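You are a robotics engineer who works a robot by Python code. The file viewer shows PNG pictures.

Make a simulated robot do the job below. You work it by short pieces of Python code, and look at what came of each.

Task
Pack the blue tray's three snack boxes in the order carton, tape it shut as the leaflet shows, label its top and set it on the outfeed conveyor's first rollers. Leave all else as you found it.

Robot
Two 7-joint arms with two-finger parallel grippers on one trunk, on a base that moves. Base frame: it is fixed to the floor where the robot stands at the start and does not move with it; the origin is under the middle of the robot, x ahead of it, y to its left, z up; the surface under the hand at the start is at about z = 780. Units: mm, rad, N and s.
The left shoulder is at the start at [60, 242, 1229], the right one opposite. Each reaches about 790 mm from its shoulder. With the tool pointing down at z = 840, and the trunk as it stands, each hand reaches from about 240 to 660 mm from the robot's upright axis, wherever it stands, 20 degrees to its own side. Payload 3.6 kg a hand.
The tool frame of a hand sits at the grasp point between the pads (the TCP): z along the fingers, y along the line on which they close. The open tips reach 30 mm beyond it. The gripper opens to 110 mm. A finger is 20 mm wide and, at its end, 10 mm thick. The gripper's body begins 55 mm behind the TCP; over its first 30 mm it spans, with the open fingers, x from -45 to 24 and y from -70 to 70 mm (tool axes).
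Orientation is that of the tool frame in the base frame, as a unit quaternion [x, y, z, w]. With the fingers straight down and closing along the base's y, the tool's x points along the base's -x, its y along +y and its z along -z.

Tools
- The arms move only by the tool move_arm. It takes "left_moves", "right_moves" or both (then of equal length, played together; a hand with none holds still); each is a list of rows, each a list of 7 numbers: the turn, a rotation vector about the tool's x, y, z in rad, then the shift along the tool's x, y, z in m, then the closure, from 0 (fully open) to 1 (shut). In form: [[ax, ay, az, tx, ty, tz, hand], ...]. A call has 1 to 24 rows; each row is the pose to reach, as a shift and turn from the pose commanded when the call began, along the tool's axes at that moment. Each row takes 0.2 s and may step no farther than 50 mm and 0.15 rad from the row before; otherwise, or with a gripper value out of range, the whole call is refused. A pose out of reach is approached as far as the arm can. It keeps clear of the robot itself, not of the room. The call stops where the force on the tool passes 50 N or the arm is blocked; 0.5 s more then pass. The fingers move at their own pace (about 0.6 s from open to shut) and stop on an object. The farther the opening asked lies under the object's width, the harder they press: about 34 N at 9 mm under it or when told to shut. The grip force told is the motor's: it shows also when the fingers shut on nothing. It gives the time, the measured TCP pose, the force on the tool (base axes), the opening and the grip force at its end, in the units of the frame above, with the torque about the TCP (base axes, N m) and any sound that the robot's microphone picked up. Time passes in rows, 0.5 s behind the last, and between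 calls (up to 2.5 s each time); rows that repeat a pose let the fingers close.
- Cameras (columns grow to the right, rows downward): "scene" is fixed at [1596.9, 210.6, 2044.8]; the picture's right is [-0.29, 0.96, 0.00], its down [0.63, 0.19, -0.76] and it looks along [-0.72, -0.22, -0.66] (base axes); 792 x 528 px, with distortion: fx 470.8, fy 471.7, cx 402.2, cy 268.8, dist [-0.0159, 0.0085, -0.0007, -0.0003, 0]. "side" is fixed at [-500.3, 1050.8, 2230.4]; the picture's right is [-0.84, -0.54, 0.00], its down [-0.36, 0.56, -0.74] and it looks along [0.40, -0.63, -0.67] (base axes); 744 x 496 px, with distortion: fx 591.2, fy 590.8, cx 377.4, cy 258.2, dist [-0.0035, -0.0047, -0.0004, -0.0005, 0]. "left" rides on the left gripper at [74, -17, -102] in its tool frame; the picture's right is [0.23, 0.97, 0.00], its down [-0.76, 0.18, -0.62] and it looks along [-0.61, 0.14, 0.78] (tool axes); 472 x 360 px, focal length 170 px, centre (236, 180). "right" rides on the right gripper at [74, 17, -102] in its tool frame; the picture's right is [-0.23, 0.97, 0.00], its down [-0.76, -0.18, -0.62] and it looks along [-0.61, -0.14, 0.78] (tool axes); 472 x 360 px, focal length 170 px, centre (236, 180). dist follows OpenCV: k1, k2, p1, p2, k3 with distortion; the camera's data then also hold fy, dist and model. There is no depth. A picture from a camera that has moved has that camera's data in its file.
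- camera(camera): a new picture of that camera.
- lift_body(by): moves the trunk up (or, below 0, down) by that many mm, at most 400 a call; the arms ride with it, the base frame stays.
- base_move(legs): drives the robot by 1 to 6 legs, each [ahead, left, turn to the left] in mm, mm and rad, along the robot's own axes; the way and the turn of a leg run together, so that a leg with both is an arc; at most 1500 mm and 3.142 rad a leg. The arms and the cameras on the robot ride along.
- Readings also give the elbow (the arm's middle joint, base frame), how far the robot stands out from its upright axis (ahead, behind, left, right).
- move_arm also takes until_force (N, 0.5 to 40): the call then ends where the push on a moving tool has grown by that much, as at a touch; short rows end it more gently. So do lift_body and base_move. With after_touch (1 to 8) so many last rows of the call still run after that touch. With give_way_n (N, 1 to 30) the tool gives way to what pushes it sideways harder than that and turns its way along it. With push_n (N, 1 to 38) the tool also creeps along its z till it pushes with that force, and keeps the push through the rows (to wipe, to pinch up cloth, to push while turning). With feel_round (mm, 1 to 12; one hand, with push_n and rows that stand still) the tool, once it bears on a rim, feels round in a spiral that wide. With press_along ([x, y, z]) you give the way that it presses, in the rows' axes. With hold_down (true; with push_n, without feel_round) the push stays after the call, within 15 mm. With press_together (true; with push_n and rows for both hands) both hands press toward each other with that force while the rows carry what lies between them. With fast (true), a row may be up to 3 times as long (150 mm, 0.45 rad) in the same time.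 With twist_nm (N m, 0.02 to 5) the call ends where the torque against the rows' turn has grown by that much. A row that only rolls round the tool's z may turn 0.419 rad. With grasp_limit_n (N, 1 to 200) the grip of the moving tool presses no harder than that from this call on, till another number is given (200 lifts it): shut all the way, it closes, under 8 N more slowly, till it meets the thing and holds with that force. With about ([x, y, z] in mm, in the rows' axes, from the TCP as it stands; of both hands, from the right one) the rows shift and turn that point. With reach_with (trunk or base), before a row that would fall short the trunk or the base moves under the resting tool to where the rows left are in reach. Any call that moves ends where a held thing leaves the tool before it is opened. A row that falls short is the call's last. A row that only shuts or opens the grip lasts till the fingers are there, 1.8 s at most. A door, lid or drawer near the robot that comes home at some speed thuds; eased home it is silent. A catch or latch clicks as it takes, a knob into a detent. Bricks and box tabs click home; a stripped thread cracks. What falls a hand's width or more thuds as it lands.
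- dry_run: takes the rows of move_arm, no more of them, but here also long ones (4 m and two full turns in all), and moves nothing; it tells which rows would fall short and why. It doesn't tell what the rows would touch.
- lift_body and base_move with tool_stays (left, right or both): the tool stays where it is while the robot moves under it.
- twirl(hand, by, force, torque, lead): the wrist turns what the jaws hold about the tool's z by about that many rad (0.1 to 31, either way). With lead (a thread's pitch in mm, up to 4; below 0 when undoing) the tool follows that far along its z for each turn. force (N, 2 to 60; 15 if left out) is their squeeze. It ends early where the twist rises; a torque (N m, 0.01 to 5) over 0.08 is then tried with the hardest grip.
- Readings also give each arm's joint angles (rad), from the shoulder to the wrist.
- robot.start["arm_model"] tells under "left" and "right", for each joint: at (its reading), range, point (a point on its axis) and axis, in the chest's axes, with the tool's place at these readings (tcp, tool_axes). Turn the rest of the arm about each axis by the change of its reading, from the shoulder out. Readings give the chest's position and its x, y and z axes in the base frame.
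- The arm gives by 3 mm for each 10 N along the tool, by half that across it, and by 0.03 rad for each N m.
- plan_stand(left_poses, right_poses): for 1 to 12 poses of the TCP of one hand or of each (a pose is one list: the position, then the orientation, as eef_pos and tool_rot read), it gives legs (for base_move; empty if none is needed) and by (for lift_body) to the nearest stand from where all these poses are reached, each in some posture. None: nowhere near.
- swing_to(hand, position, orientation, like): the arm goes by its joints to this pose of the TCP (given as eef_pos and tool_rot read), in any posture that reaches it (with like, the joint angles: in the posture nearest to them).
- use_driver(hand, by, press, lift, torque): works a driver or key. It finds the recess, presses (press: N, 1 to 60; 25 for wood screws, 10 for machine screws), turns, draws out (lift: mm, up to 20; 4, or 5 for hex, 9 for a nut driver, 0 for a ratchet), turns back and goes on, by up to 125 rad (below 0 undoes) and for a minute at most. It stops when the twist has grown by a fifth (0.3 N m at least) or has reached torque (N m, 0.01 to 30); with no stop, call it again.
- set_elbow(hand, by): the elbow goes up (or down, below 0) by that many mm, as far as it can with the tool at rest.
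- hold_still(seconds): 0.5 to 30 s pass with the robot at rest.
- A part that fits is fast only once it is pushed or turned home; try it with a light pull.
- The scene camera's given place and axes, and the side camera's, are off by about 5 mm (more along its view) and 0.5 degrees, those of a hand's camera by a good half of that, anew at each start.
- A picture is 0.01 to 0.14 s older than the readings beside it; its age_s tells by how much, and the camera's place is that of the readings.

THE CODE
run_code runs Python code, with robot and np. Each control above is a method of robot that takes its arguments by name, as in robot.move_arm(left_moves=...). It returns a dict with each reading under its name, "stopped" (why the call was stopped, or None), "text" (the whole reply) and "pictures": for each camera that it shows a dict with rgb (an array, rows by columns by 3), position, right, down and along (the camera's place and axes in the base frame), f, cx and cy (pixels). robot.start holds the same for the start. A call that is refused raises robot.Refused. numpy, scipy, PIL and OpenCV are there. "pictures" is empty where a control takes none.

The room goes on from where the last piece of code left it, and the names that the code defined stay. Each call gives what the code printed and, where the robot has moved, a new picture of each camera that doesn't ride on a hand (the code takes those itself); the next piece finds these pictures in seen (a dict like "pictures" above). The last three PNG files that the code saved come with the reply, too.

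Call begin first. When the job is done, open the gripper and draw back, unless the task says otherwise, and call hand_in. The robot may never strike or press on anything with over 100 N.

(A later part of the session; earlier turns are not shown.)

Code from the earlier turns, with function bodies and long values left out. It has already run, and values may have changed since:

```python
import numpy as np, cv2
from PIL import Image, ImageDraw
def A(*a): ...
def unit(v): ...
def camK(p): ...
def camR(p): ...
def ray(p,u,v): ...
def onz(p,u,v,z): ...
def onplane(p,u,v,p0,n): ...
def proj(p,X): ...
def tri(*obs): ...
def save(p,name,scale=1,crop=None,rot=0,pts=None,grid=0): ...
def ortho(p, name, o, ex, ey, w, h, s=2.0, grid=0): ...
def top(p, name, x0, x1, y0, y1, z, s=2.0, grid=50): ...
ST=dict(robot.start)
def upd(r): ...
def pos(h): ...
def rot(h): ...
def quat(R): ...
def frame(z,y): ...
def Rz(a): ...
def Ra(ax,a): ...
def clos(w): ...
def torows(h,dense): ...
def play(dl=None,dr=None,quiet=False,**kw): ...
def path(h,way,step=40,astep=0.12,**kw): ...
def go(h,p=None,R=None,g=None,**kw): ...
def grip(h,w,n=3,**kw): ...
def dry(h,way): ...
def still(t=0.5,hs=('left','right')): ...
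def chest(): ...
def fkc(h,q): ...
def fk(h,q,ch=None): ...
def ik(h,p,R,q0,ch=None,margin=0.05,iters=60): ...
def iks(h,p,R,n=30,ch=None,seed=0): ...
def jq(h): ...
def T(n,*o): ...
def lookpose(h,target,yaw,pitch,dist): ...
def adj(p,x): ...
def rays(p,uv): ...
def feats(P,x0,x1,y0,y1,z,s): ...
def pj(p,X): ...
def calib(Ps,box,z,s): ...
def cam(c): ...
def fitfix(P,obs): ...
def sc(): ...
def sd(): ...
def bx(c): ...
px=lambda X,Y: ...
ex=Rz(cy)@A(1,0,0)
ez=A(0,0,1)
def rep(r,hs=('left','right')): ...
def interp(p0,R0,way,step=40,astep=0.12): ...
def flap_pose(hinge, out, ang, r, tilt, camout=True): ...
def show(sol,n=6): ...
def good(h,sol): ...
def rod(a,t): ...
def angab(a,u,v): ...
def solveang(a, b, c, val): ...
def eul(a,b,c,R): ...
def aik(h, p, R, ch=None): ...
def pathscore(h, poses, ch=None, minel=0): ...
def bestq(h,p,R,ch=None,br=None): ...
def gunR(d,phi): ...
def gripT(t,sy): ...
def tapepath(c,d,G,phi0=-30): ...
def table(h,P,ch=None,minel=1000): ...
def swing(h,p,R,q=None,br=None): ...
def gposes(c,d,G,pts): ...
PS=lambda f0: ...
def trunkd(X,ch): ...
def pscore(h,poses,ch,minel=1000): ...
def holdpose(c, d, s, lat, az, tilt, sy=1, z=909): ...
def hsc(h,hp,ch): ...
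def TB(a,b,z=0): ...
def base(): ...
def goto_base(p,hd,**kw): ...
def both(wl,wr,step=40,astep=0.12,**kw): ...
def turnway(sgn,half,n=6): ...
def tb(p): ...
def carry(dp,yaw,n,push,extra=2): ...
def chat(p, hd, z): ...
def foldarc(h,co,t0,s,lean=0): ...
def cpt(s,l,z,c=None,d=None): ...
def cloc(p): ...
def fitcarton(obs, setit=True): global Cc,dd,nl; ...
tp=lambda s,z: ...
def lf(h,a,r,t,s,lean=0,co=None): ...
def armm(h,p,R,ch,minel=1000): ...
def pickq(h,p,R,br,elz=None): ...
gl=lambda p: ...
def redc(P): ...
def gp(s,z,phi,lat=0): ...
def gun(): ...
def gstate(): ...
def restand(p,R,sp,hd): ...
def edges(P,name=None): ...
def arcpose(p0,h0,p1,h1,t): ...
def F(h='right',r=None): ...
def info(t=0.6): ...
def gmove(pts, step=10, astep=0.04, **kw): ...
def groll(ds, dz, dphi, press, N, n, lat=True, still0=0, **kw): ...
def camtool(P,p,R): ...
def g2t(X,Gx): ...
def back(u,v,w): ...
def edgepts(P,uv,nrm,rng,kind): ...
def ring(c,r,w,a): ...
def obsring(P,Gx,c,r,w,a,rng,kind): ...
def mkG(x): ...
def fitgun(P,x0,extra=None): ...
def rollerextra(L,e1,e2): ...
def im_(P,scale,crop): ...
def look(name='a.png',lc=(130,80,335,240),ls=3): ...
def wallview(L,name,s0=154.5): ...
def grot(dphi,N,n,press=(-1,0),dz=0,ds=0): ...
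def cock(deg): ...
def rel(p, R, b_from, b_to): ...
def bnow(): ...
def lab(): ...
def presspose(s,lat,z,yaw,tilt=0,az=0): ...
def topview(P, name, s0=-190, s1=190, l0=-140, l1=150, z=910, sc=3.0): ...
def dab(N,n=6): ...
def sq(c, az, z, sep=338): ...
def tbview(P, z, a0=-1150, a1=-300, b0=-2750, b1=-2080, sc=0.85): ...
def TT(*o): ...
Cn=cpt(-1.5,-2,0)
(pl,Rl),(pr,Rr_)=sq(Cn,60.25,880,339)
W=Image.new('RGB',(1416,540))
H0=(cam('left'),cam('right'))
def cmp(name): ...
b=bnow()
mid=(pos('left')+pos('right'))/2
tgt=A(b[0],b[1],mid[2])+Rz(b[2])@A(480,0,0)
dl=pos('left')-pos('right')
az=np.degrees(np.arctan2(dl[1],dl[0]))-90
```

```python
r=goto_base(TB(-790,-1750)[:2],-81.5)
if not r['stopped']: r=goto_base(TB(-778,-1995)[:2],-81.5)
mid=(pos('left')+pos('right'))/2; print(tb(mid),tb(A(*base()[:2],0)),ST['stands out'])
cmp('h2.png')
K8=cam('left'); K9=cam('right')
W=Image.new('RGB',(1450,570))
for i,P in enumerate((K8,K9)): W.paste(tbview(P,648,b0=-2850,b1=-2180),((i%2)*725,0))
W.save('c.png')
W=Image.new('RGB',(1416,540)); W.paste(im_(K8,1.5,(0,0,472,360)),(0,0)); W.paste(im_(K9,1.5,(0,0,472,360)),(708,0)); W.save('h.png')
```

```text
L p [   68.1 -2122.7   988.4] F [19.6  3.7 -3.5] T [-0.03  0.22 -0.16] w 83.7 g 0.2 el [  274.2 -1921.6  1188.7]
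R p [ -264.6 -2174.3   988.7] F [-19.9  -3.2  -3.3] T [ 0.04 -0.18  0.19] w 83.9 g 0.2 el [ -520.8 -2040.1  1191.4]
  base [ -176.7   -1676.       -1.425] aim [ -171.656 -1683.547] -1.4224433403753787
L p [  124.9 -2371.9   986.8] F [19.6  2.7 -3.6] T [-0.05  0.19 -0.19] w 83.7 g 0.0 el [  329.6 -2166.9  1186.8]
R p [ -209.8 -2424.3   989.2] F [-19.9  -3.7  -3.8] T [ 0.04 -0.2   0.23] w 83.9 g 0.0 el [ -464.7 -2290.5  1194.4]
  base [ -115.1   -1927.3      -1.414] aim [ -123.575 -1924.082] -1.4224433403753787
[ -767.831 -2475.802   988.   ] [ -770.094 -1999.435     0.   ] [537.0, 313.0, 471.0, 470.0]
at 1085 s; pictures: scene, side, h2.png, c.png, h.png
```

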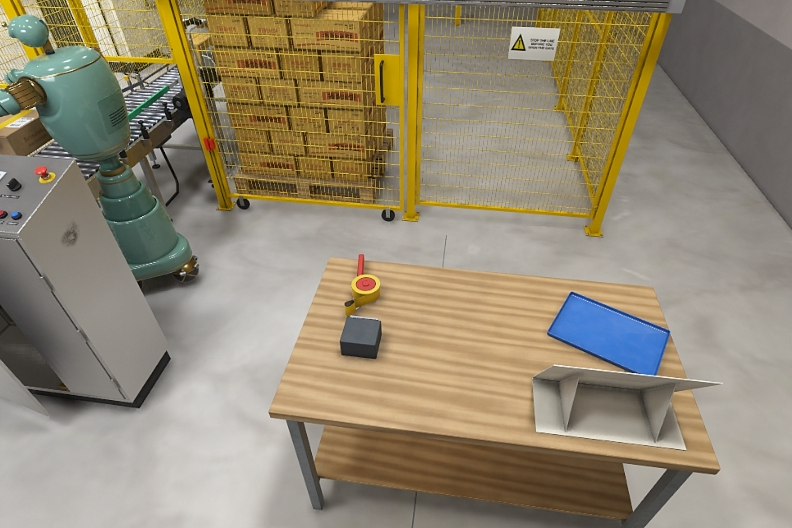

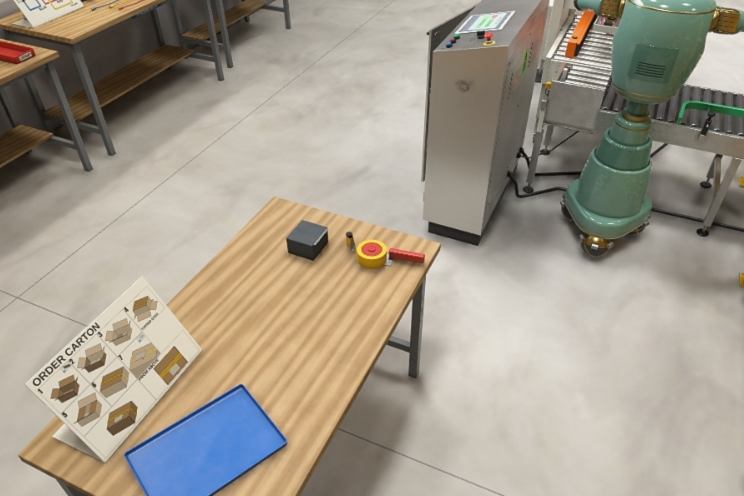

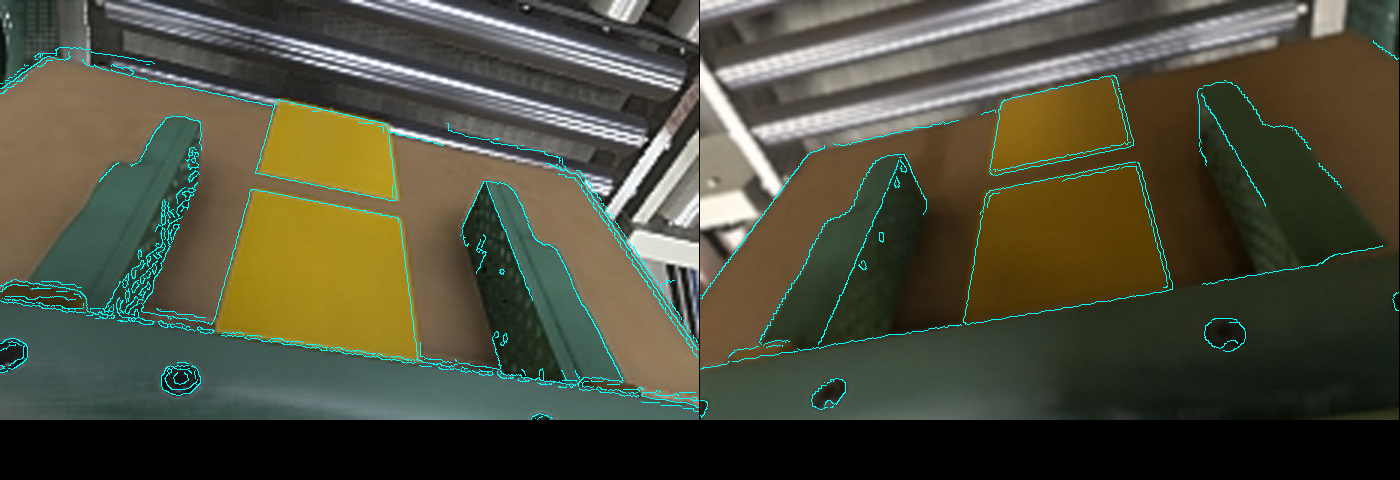

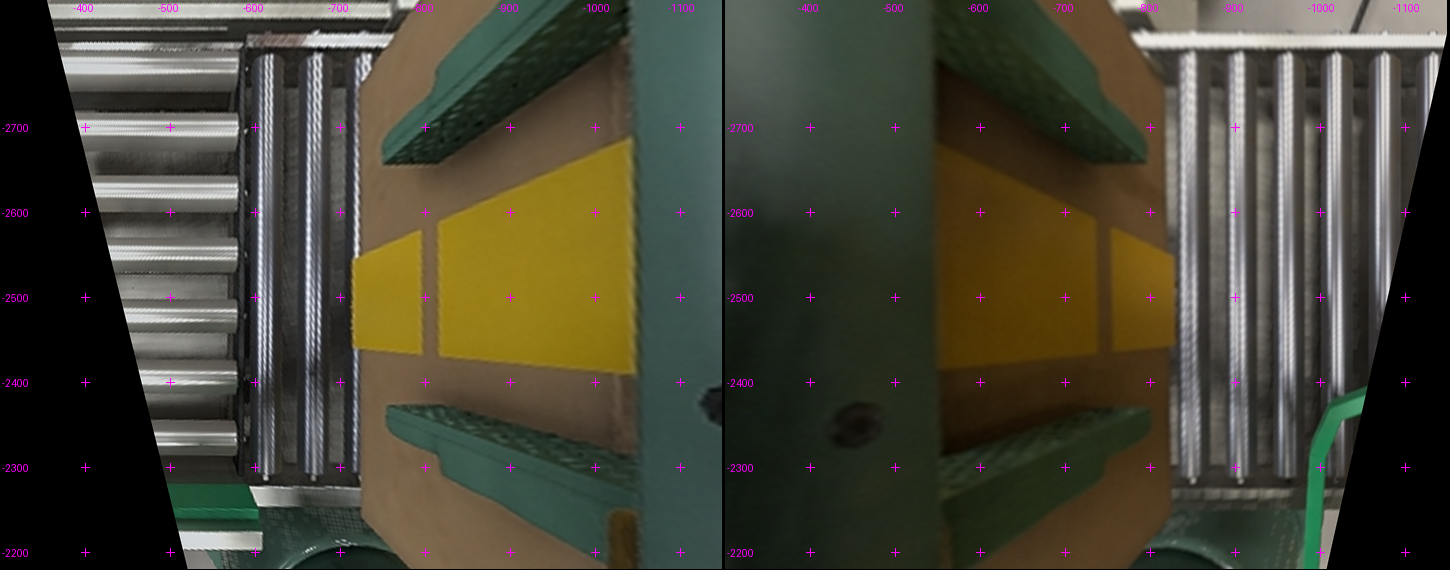

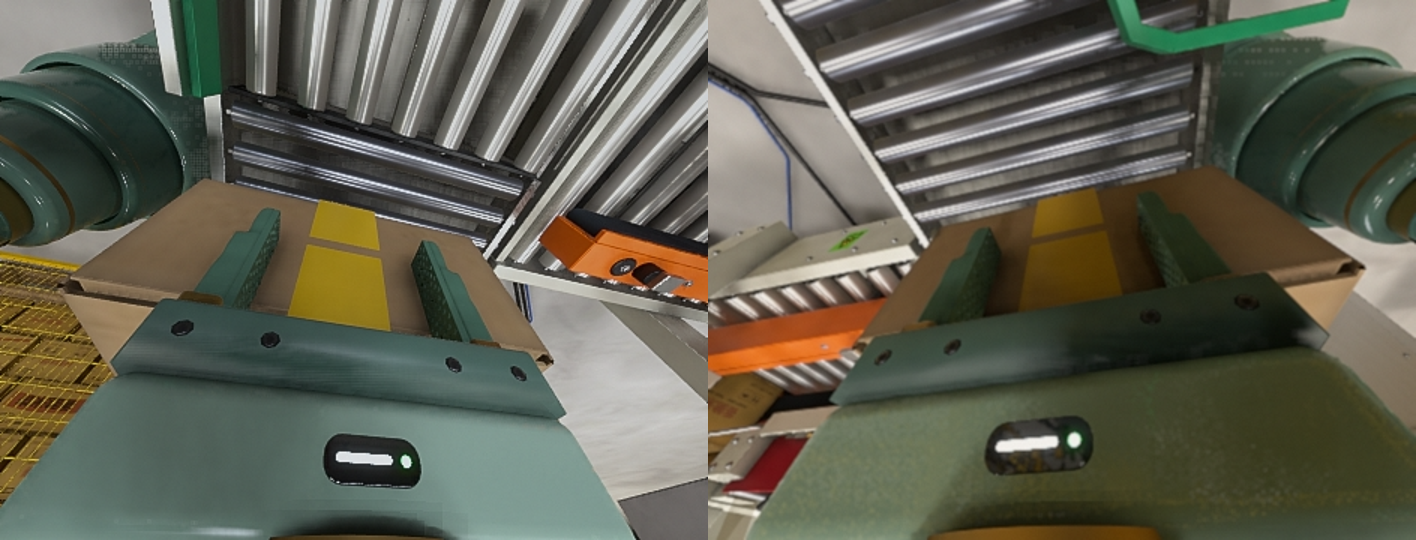

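```python
mid=(pos('left')+pos('right'))/2; dl=pos('left')-pos('right'); az=np.degrees(np.arctan2(dl[1],dl[0]))-90
carry(TB(-770,-2538,mid[2])-mid,-81.5-az,8,20)
r=upd(robot.lift_body(by=-80)); rep(r)
if not r['stopped']:
    r=upd(robot.lift_body(by=-65)); rep(r)
mid=(pos('left')+pos('right'))/2; print(tb(mid),chest()[0],ST['stands out'],tb(A(ST['left_elbow'])),jq('left'),jq('right'))
K8=cam('left'); K9=cam('right')
W=Image.new('RGB',(1416,540)); W.paste(im_(K8,1.5,(0,0,472,360)),(0,0)); W.paste(im_(K9,1.5,(0,0,472,360)),(708,0)); W.save('h.png')
```

```text
L p [  131.6 -2431.9   988.1] F [19.9  2.7 -3.7] T [ 0.09  0.25 -0.17] w 83.7 g 0.1 el [  297.1 -2199.   1198. ]
R p [ -202.9 -2484.    988.8] F [-19.8  -2.6  -3.5] T [-0.11 -0.24  0.33] w 83.9 g 0.0 el [ -433.  -2303.5  1192. ]
L p [  132.4 -2433.4   909.6] F [21.1  2.2 -3. ] T [ 0.05  0.24 -0.13] w 83.7 g 0.0 el [  313.4 -2209.4  1120.5]
R p [ -201.6 -2483.6   910.1] F [-21.4  -2.7  -4. ] T [-0.07 -0.27  0.26] w 83.9 g 0.1 el [ -439.6 -2322.5  1107.9]
L p [  132.1 -2432.8   844. ] F [20.7  2.3 -3.4] T [ 0.04  0.26 -0.11] w 83.7 g 0.0 el [  325.6 -2221.3  1051.4]
R p [ -201.2 -2483.1   846.7] F [-21.5  -1.9  -3.4] T [-0.04 -0.24  0.36] w 83.9 g 0.1 el [ -452.6 -2337.8  1051.8]
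[ -768.864 -2536.162   845.35 ] [ -104.3 -1998.7  1123.9] [597.0, 313.0, 460.0, 463.0] [ -377.691 -2355.345  1051.4  ] [ 1.515  0.593 -1.464  1.593 -2.381  1.869  1.976] [ 1.506  0.602 -1.45   1.607  1.941 -1.876  0.021]
at 1092 s; pictures: scene, side, h.png
```

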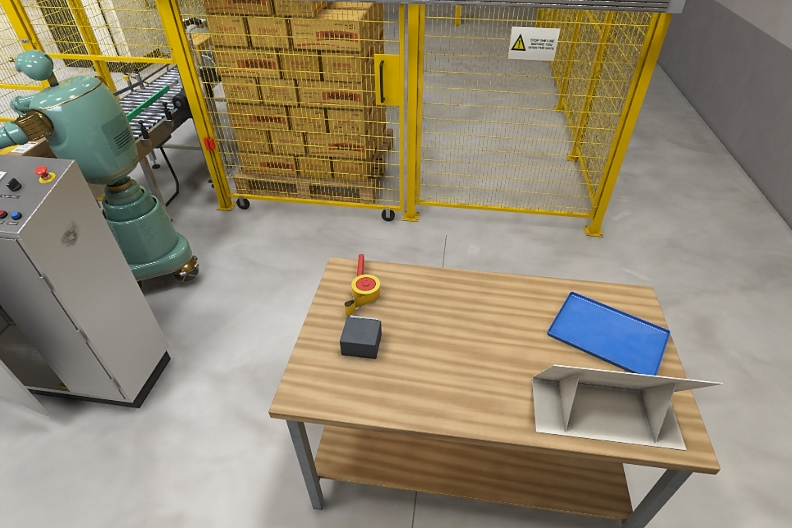

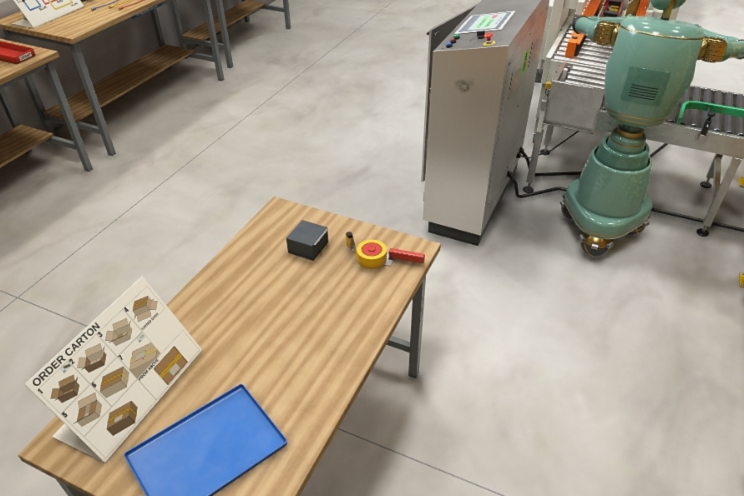

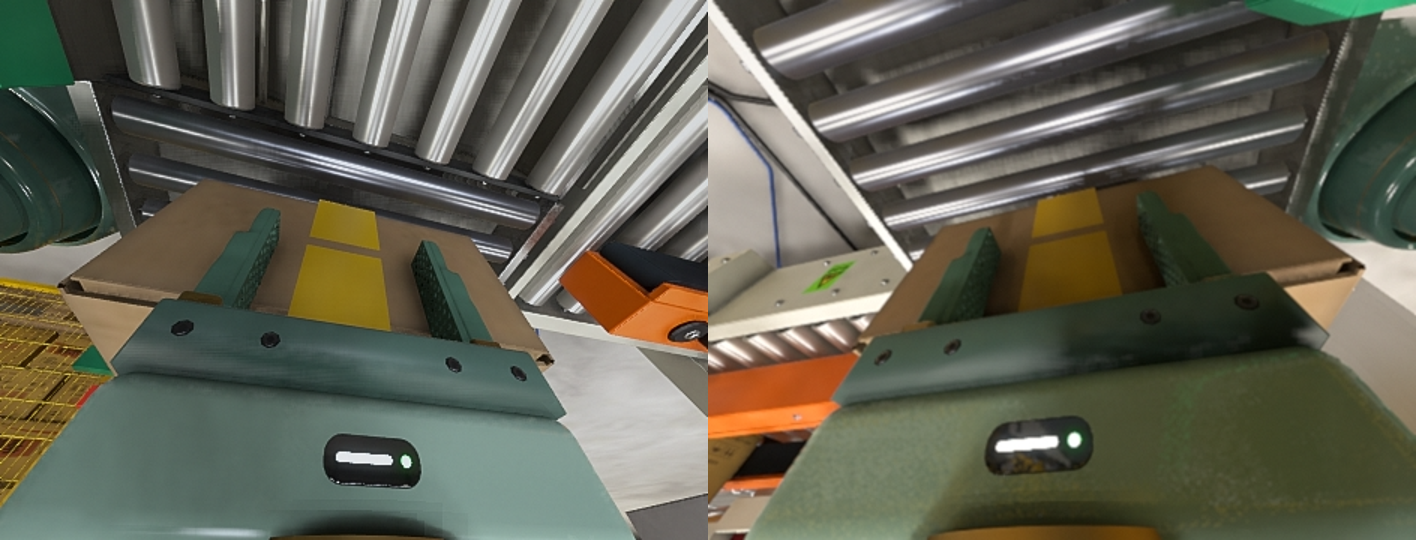

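```python
def fz(): 
    r=upd(robot.hold_still(seconds=0.6)); return r['left_contact_force'][2],r['right_contact_force'][2]
carry((0,0,-62),0,8,20); print('fz',fz())
for i in range(14):
    r=carry((0,0,-3),0,2,20,extra=1); a_,b_=fz(); print(i,'fz',a_,b_,'z',pos('left')[2],pos('right')[2])
    if a_+b_>-3 or r['stopped']: break
K8=cam('left'); K9=cam('right')
W=Image.new('RGB',(1416,540)); W.paste(im_(K8,1.5,(0,0,472,360)),(0,0)); W.paste(im_(K9,1.5,(0,0,472,360)),(708,0)); W.save('h.png')
```

```text
L p [  132.9 -2433.9   782.4] F [20.2  2.6 -2.9] T [ 0.1   0.26 -0.17] w 83.7 g 0.1 el [  316.3 -2218.2  1017.7]
R p [ -202.3 -2483.2   782.1] F [-20.9  -3.3  -4.1] T [-0.14 -0.29  0.26] w 83.9 g 0.1 el [ -441.9 -2331.3  1015.5]
fz (-3.0, -2.8)
L p [  132.9 -2434.4   778.7] F [21.   3.  -2.6] T [ 0.11  0.22 -0.24] w 83.7 g 0.0 el [  315.3 -2222.1  1015. ]
R p [ -202.2 -2484.1   780.6] F [-20.3  -2.2  -3.1] T [-0.1  -0.27  0.24] w 83.9 g 0.1 el [ -445.9 -2330.4  1012.3]
0 fz -3.7 -2.6 z 778.8 780.3
L p [  132.6 -2434.4   777.1] F [20.5  2.  -2.8] T [ 0.1   0.23 -0.15] w 83.7 g 0.2 el [  313.6 -2216.   1016.7]
R p [ -202.7 -2484.5   774.7] F [-20.4  -2.4  -3.4] T [-0.07 -0.29  0.32] w 83.9 g 0.1 el [ -443.2 -2330.7  1011.8]
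1 fz -4.2 -4.1 z 774.5 774.7
L p [  132.4 -2433.9   772.7] F [19.7  3.7 -3.7] T [ 0.09  0.23 -0.13] w 83.7 g 0.0 el [  315.  -2218.9  1011.9]
R p [ -201.7 -2483.8   774. ] F [-19.9  -2.8  -3. ] T [-0.09 -0.19  0.22] w 83.9 g 0.0 el [ -442.9 -2329.2  1009.5]
2 fz -2.9 -3.3 z 772.7 774.0
L p [  132.2 -2432.8   768.1] F [20.   2.4 -3.2] T [ 0.05  0.25 -0.07] w 83.7 g 0.0 el [  313.2 -2215.6  1011.8]
R p [ -202.6 -2484.6   769.7] F [-20.   -2.5  -3.3] T [-0.05 -0.2   0.25] w 83.9 g 0.1 el [ -441.7 -2327.9  1012.7]
3 fz -3.5 -3.2 z 768.1 769.7
L p [  130.9 -2433.2   766.6] F [20.3  3.  -3.4] T [ 0.09  0.23 -0.15] w 83.7 g 0.0 el [  314.5 -2214.8  1008.6]
R p [ -201.5 -2484.1   766.5] F [-19.8  -4.   -3.3] T [-0.03 -0.23  0.19] w 83.9 g 0.1 el [ -440.1 -2329.1  1008.7]
4 fz -3.4 -3.2 z 766.6 766.5
L p [  132.5 -2433.6   764.4] F [20.   3.1 -4.1] T [ 0.08  0.22 -0.2 ] w 83.7 g 0.1 el [  313.1 -2217.   1012.2]
R p [ -201.6 -2483.9   762.5] F [-19.5  -2.4  -3.9] T [-0.04 -0.21  0.18] w 83.9 g 0.1 el [ -438.2 -2328.7  1005.6]
5 fz -3.6 -3.3 z 762.6 762.5
L p [  132.5 -2432.7   761.5] F [21.4  2.5 -2.7] T [ 0.06  0.24 -0.11] w 83.7 g 0.1 el [  313.7 -2215.9  1009.2]
R p [ -202.6 -2485.    759.6] F [-20.7  -3.4  -3.4] T [-0.07 -0.26  0.24] w 83.9 g 0.0 el [ -440.4 -2327.4  1004.7]
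6 fz -3.9 -3.9 z 761.5 759.6
L p [  133.7 -2433.5   758.3] F [20.7  2.7 -3.1] T [ 0.05  0.2  -0.09] w 83.7 g 0.1 el [  311.7 -2212.8  1005.4]
R p [ -202.  -2483.    756.2] F [-19.6  -2.4  -4.4] T [-0.09 -0.28  0.24] w 83.9 g 0.0 el [ -439.8 -2326.   1005.2]
7 fz -3.0 -4.3 z 756.7 758.0
L p [  132.  -2434.4   754.1] F [20.7  2.3 -3.4] T [ 0.07  0.23 -0.14] w 83.7 g 0.0 el [  308.3 -2218.4  1008.4]
R p [ -202.1 -2484.2   754.1] F [-19.9  -3.   -2.7] T [-0.09 -0.26  0.22] w 83.9 g 0.0 el [ -439.6 -2325.8  1001.7]
8 fz -2.7 -3.2 z 754.0 754.0
L p [  132.7 -2433.7   752.1] F [20.   2.8 -3.1] T [ 0.03  0.26 -0.14] w 83.7 g 0.0 el [  307.6 -2215.7  1002.4]
R p [ -200.8 -2483.9   753. ] F [-20.1  -2.   -2.2] T [-0.06 -0.21  0.22] w 83.9 g 0.1 el [ -438.1 -2328.6  1000.1]
9 fz -1.7 -2.5 z 751.9 753.0
L p [  132.7 -2433.7   751.8] F [20.3  3.9  4.5] T [ 0.02  0.31 -0.2 ] w 83.7 g 0.1 el [  307.6 -2215.7  1002.4]
R p [ -200.6 -2483.8   753. ] F [-20.3  -2.9   5.5] T [ 0.   -0.29  0.17] w 83.9 g 0.0 el [ -438.7 -2327.4   999.7]
10 fz 3.3 5.1 z 751.8 752.9
at 1113 s; pictures: scene, side, h.png
```

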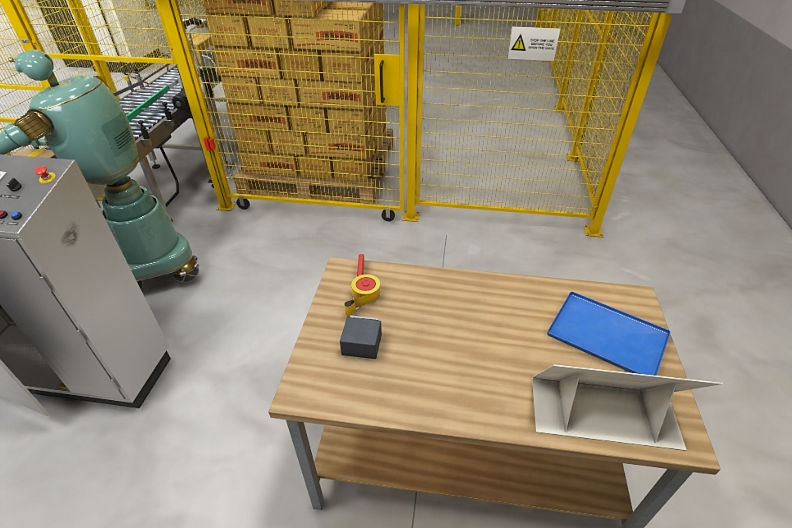

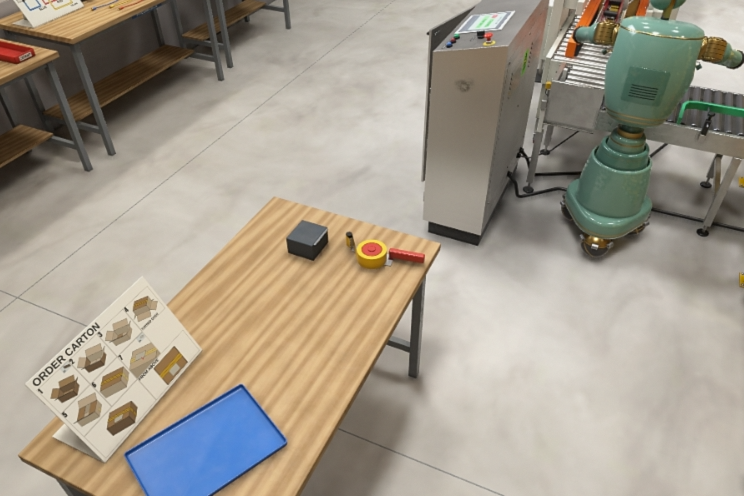

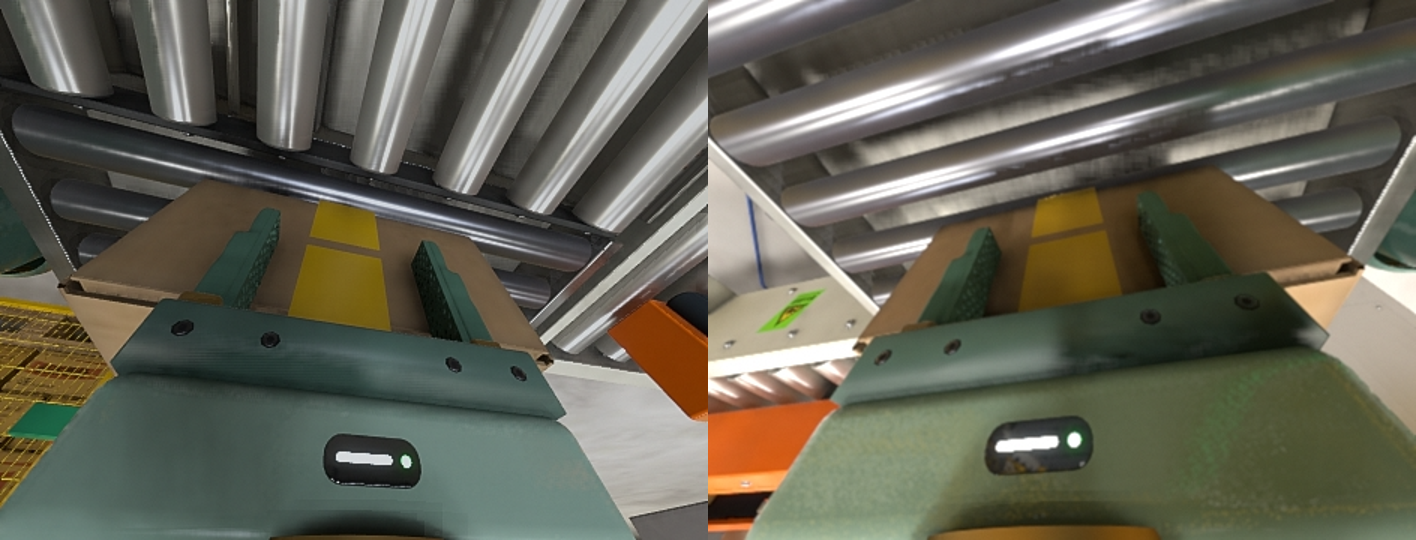

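```python
pl,pr=pos('left'),pos('right')
both([(pl+ex*6+ez*1.5,None,None),(pl+ex*18+ez*4,None,None)],[(pr-ex*6+ez*1.5,None,None),(pr-ex*18+ez*4,None,None)],step=3)
still(1.0)
pl,pr=pos('left'),pos('right')
both([(pl+ex*4+ez*80,None,None),(pl+ex*15+ez*150,None,None)],[(pr-ex*4+ez*80,None,None),(pr-ex*15+ez*150,None,None)],step=15)
r=upd(robot.lift_body(by=140)); rep(r)
K8=cam('left'); K9=cam('right')
W=Image.new('RGB',(1416,540)); W.paste(im_(K8,1.5,(0,0,472,360)),(0,0)); W.paste(im_(K9,1.5,(0,0,472,360)),(708,0)); W.save('h.png')
```

```text
L p [  142.5 -2430.4   754.7] F [ 0.8  0.1 -0.5] T [0.03 0.01 0.03] w 83.7 g 0.1 el [  317.6 -2210.1  1006.5]
R p [ -212.3 -2484.4   755.9] F [-0.4  0.2 -0.1] T [ 0.    0.02 -0.01] w 83.9 g 0.1 el [ -448.2 -2322.7  1001.7]
L p [  142.3 -2430.5   754.6] F [-0.3  0.7 -0.1] T [ 0.01 -0.01  0.02] w 83.7 g 0.0 el [  317.6 -2210.1  1006.5]
R p [ -212.4 -2484.5   755.7] F [-0.3  0.7 -0.4] T [-0.04  0.   -0.02] w 83.9 g 0.1 el [ -448.2 -2322.7  1001.7]
L p [  160.1 -2430.    905. ] F [-0.6 -0.7 -0.1] T [ 0.02 -0.01 -0.02] w 83.7 g 0.0 el [  344.4 -2212.4  1089.4]
R p [ -226.2 -2487.4   905.5] F [ 1.1 -0.7  0. ] T [0.03 0.04 0.04] w 83.9 g 0.0 el [ -474.7 -2336.2  1084.7]
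L p [  157.3 -2428.3  1043.7] F [-0.7  0.9 -0.2] T [0.01 0.01 0.02] w 83.7 g 0.1 el [  319.  -2190.7  1238.1]
R p [ -226.3 -2486.6  1044.5] F [0.5 0.  0.5] T [-0.01 -0.02  0.01] w 83.9 g 0.1 el [ -455.7 -2307.3  1231.7]
at 1124 s; pictures: scene, side, h.png
```

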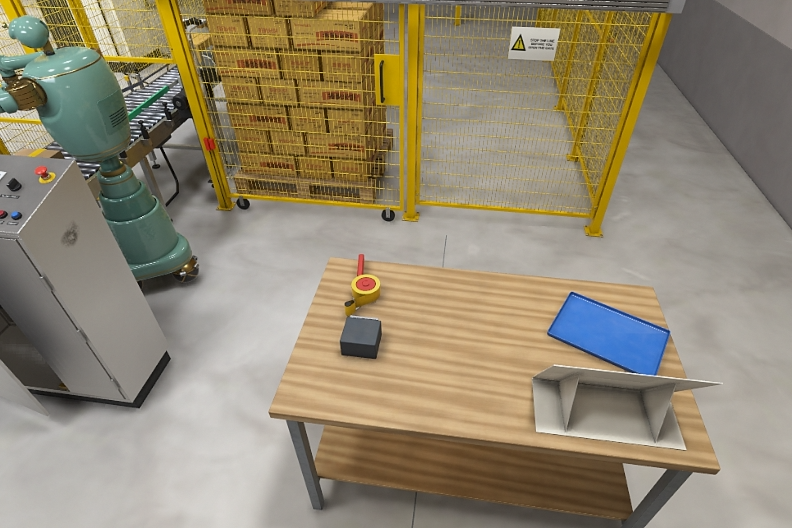

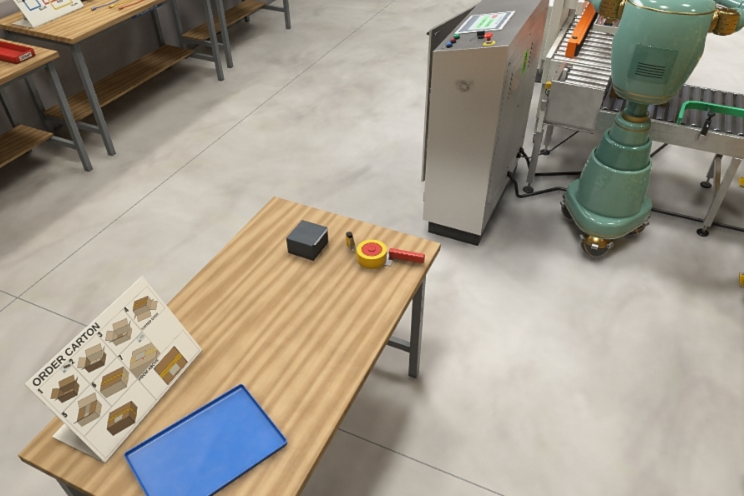

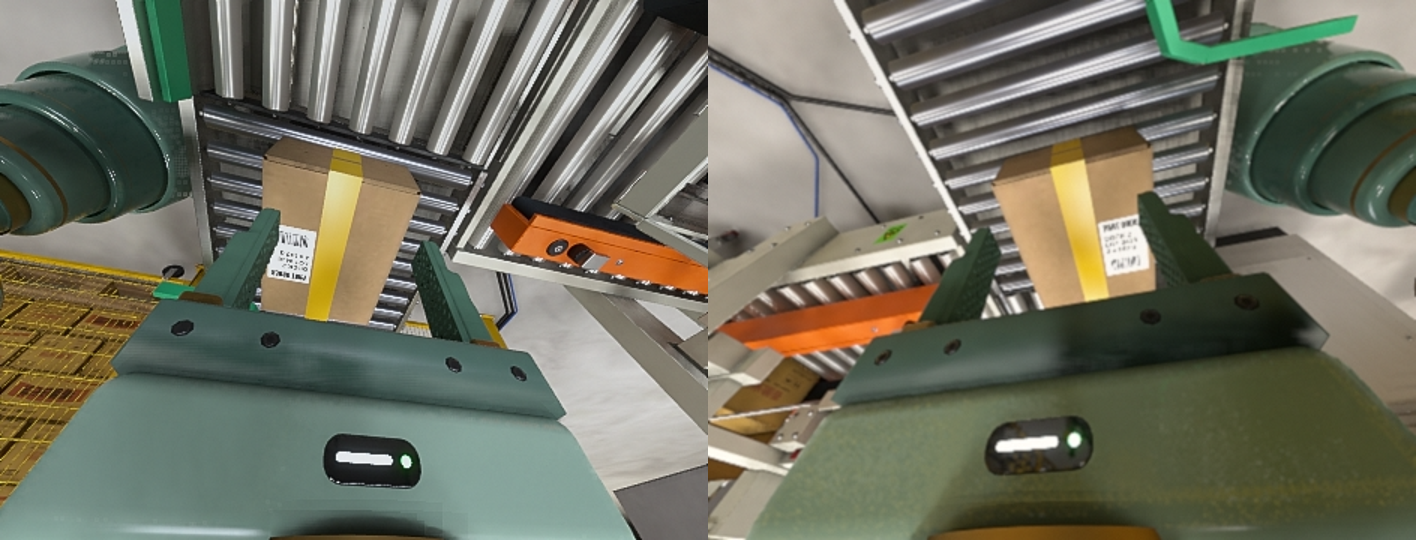

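```python
both([(None,None,0.)]*4,[(None,None,0.)]*4)
goto_base(TB(-800,-1300)[:2],-81.5)
goto_base(TB(-850,-50)[:2],-81.5)
D1=cam('side'); still(10.); D2=cam('side'); S2=cam('scene')
W=Image.new('RGB',(1440,720)); W.paste(im_(D1,4,(560,0,740,180)),(0,0)); W.paste(im_(D2,4,(560,0,740,180)),(720,0)); W.save('d.png')
S0=robot.start['pictures']['scene']; D0=robot.start['pictures']['side']
W=Image.new('RGB',(1584,1024)); 
for i,P in enumerate((S0,S2)): W.paste(Image.fromarray(P['rgb']),(792*i,0))
for i,P in enumerate((D0,D2)): W.paste(Image.fromarray(P['rgb']),(792*i,528))
W.save('cmp.png')
```

```text
L p [  158.  -2429.6  1044. ] F [ 0.9  0.2 -0.1] T [-0.01 -0.01 -0.01] w 109.7 g 0.1 el [  318.8 -2187.   1239.7]
R p [ -224.5 -2486.1  1044.9] F [0.1 0.1 0. ] T [-0.06  0.01 -0.01] w 110.0 g 0.0 el [ -452.5 -2307.2  1237.6]
L p [   24.1 -1737.4  1044.9] F [-0.9 -0.2 -0.3] T [-0.02 -0.01 -0.05] w 109.7 g 0.1 el [  188.6 -1496.8  1239.1]
R p [ -360.1 -1793.3  1045.7] F [-0.8  0.2 -0.1] T [ 0.02 -0.01  0.  ] w 110.0 g 0.0 el [ -588.2 -1612.2  1234. ]
  base [ -249.1   -1229.6      -1.418] aim [ -248.06  -1239.968] -1.4224433403753787
L p [-205.9 -522.1 1045.4] F [0.1 0.  0.7] T [-0.02 -0.02  0.02] w 109.7 g 0.0 el [ -41.4 -283.4 1239.3]
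R p [-590.9 -578.7 1046.2] F [-0.3  0.   0.7] T [-0.02  0.03 -0.03] w 110.0 g 0.1 el [-812.9 -396.6 1234. ]
  base [-477.7    -19.9     -1.422] aim [-482.273  -11.089] -1.4224433403753787
L p [-205.8 -522.6 1045.2] F [0.1 0.  0.2] T [ 0.   -0.02  0.01] w 109.7 g 0.1 el [ -41.4 -283.4 1239.3]
R p [-590.8 -579.2 1045.9] F [0.3 0.3 0.3] T [-0.02  0.01  0.  ] w 110.0 g 0.0 el [-816.1 -397.  1233.2]
at 1148 s; pictures: scene, side, d.png, cmp.png
```

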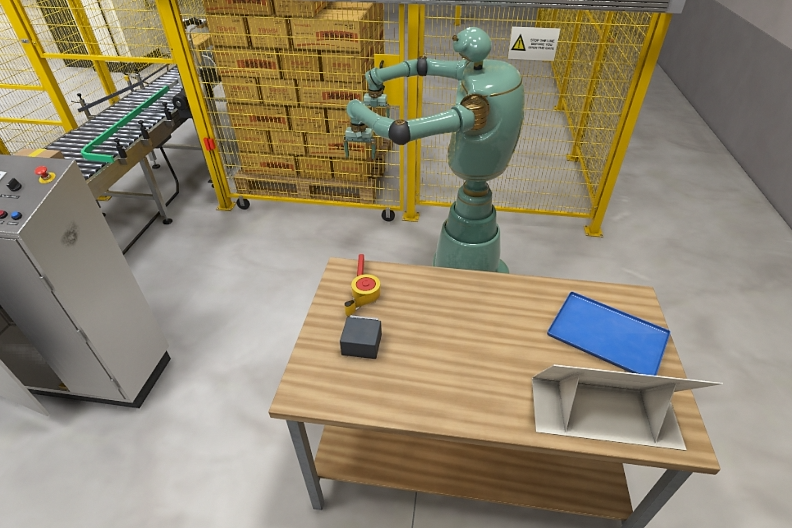

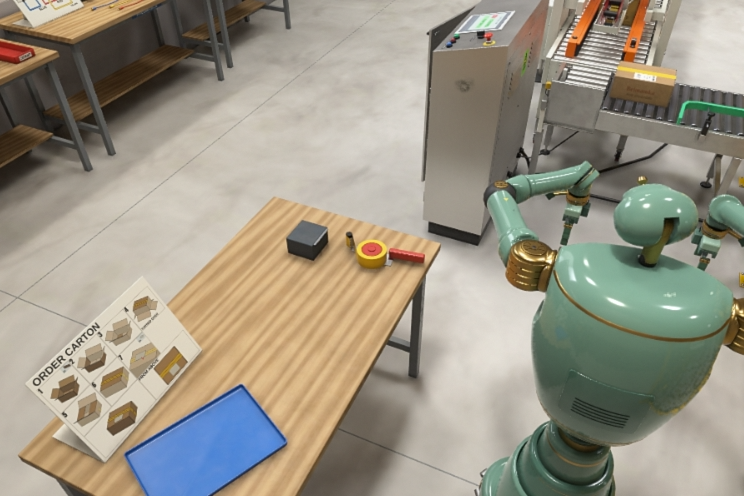

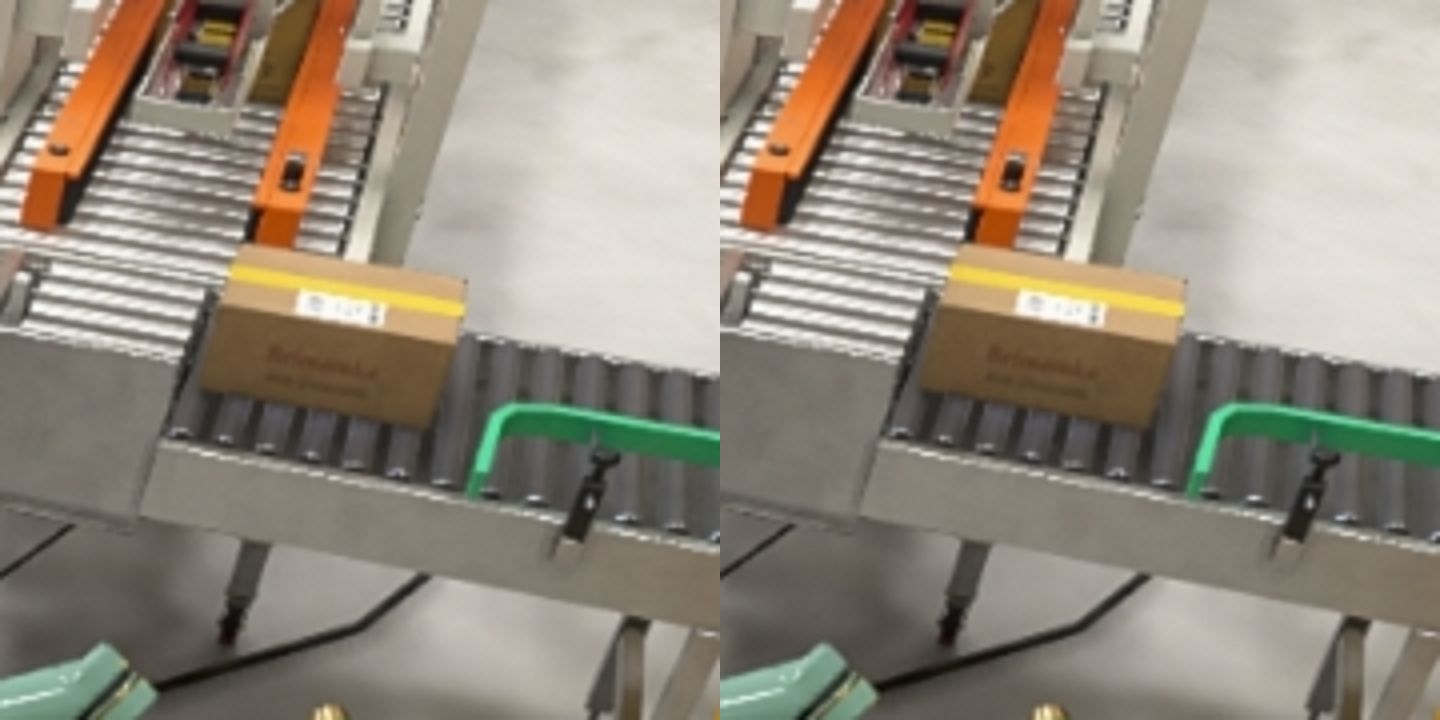

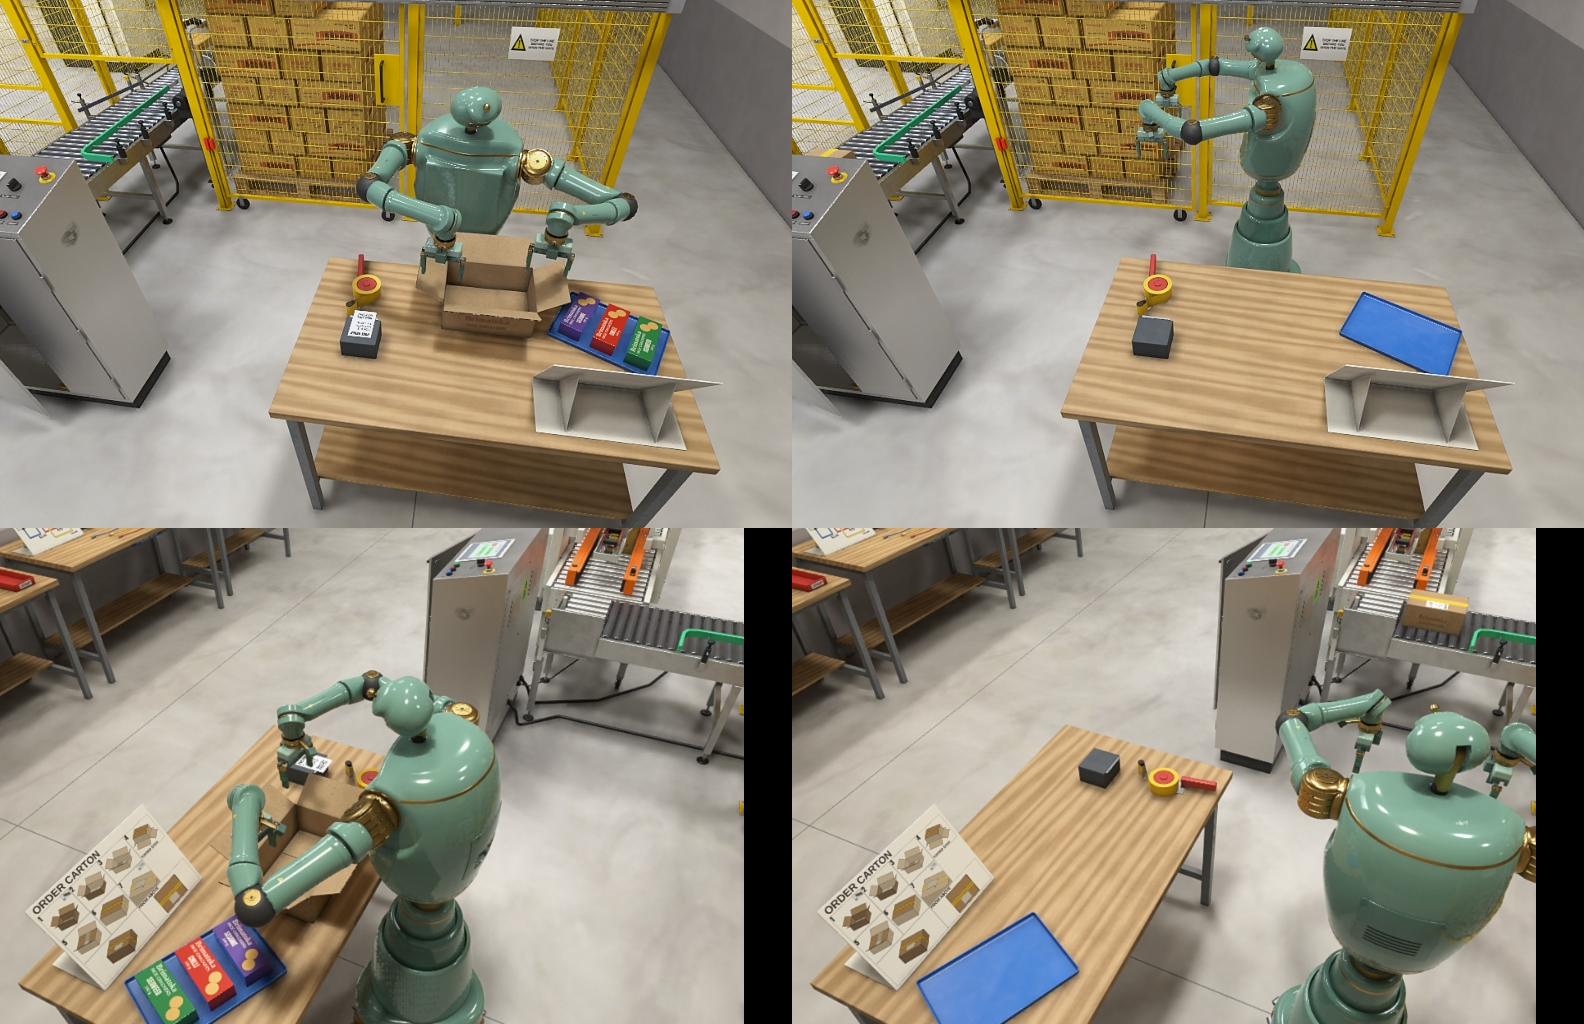

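Request:
hand_in()

```text
Handed in.
```

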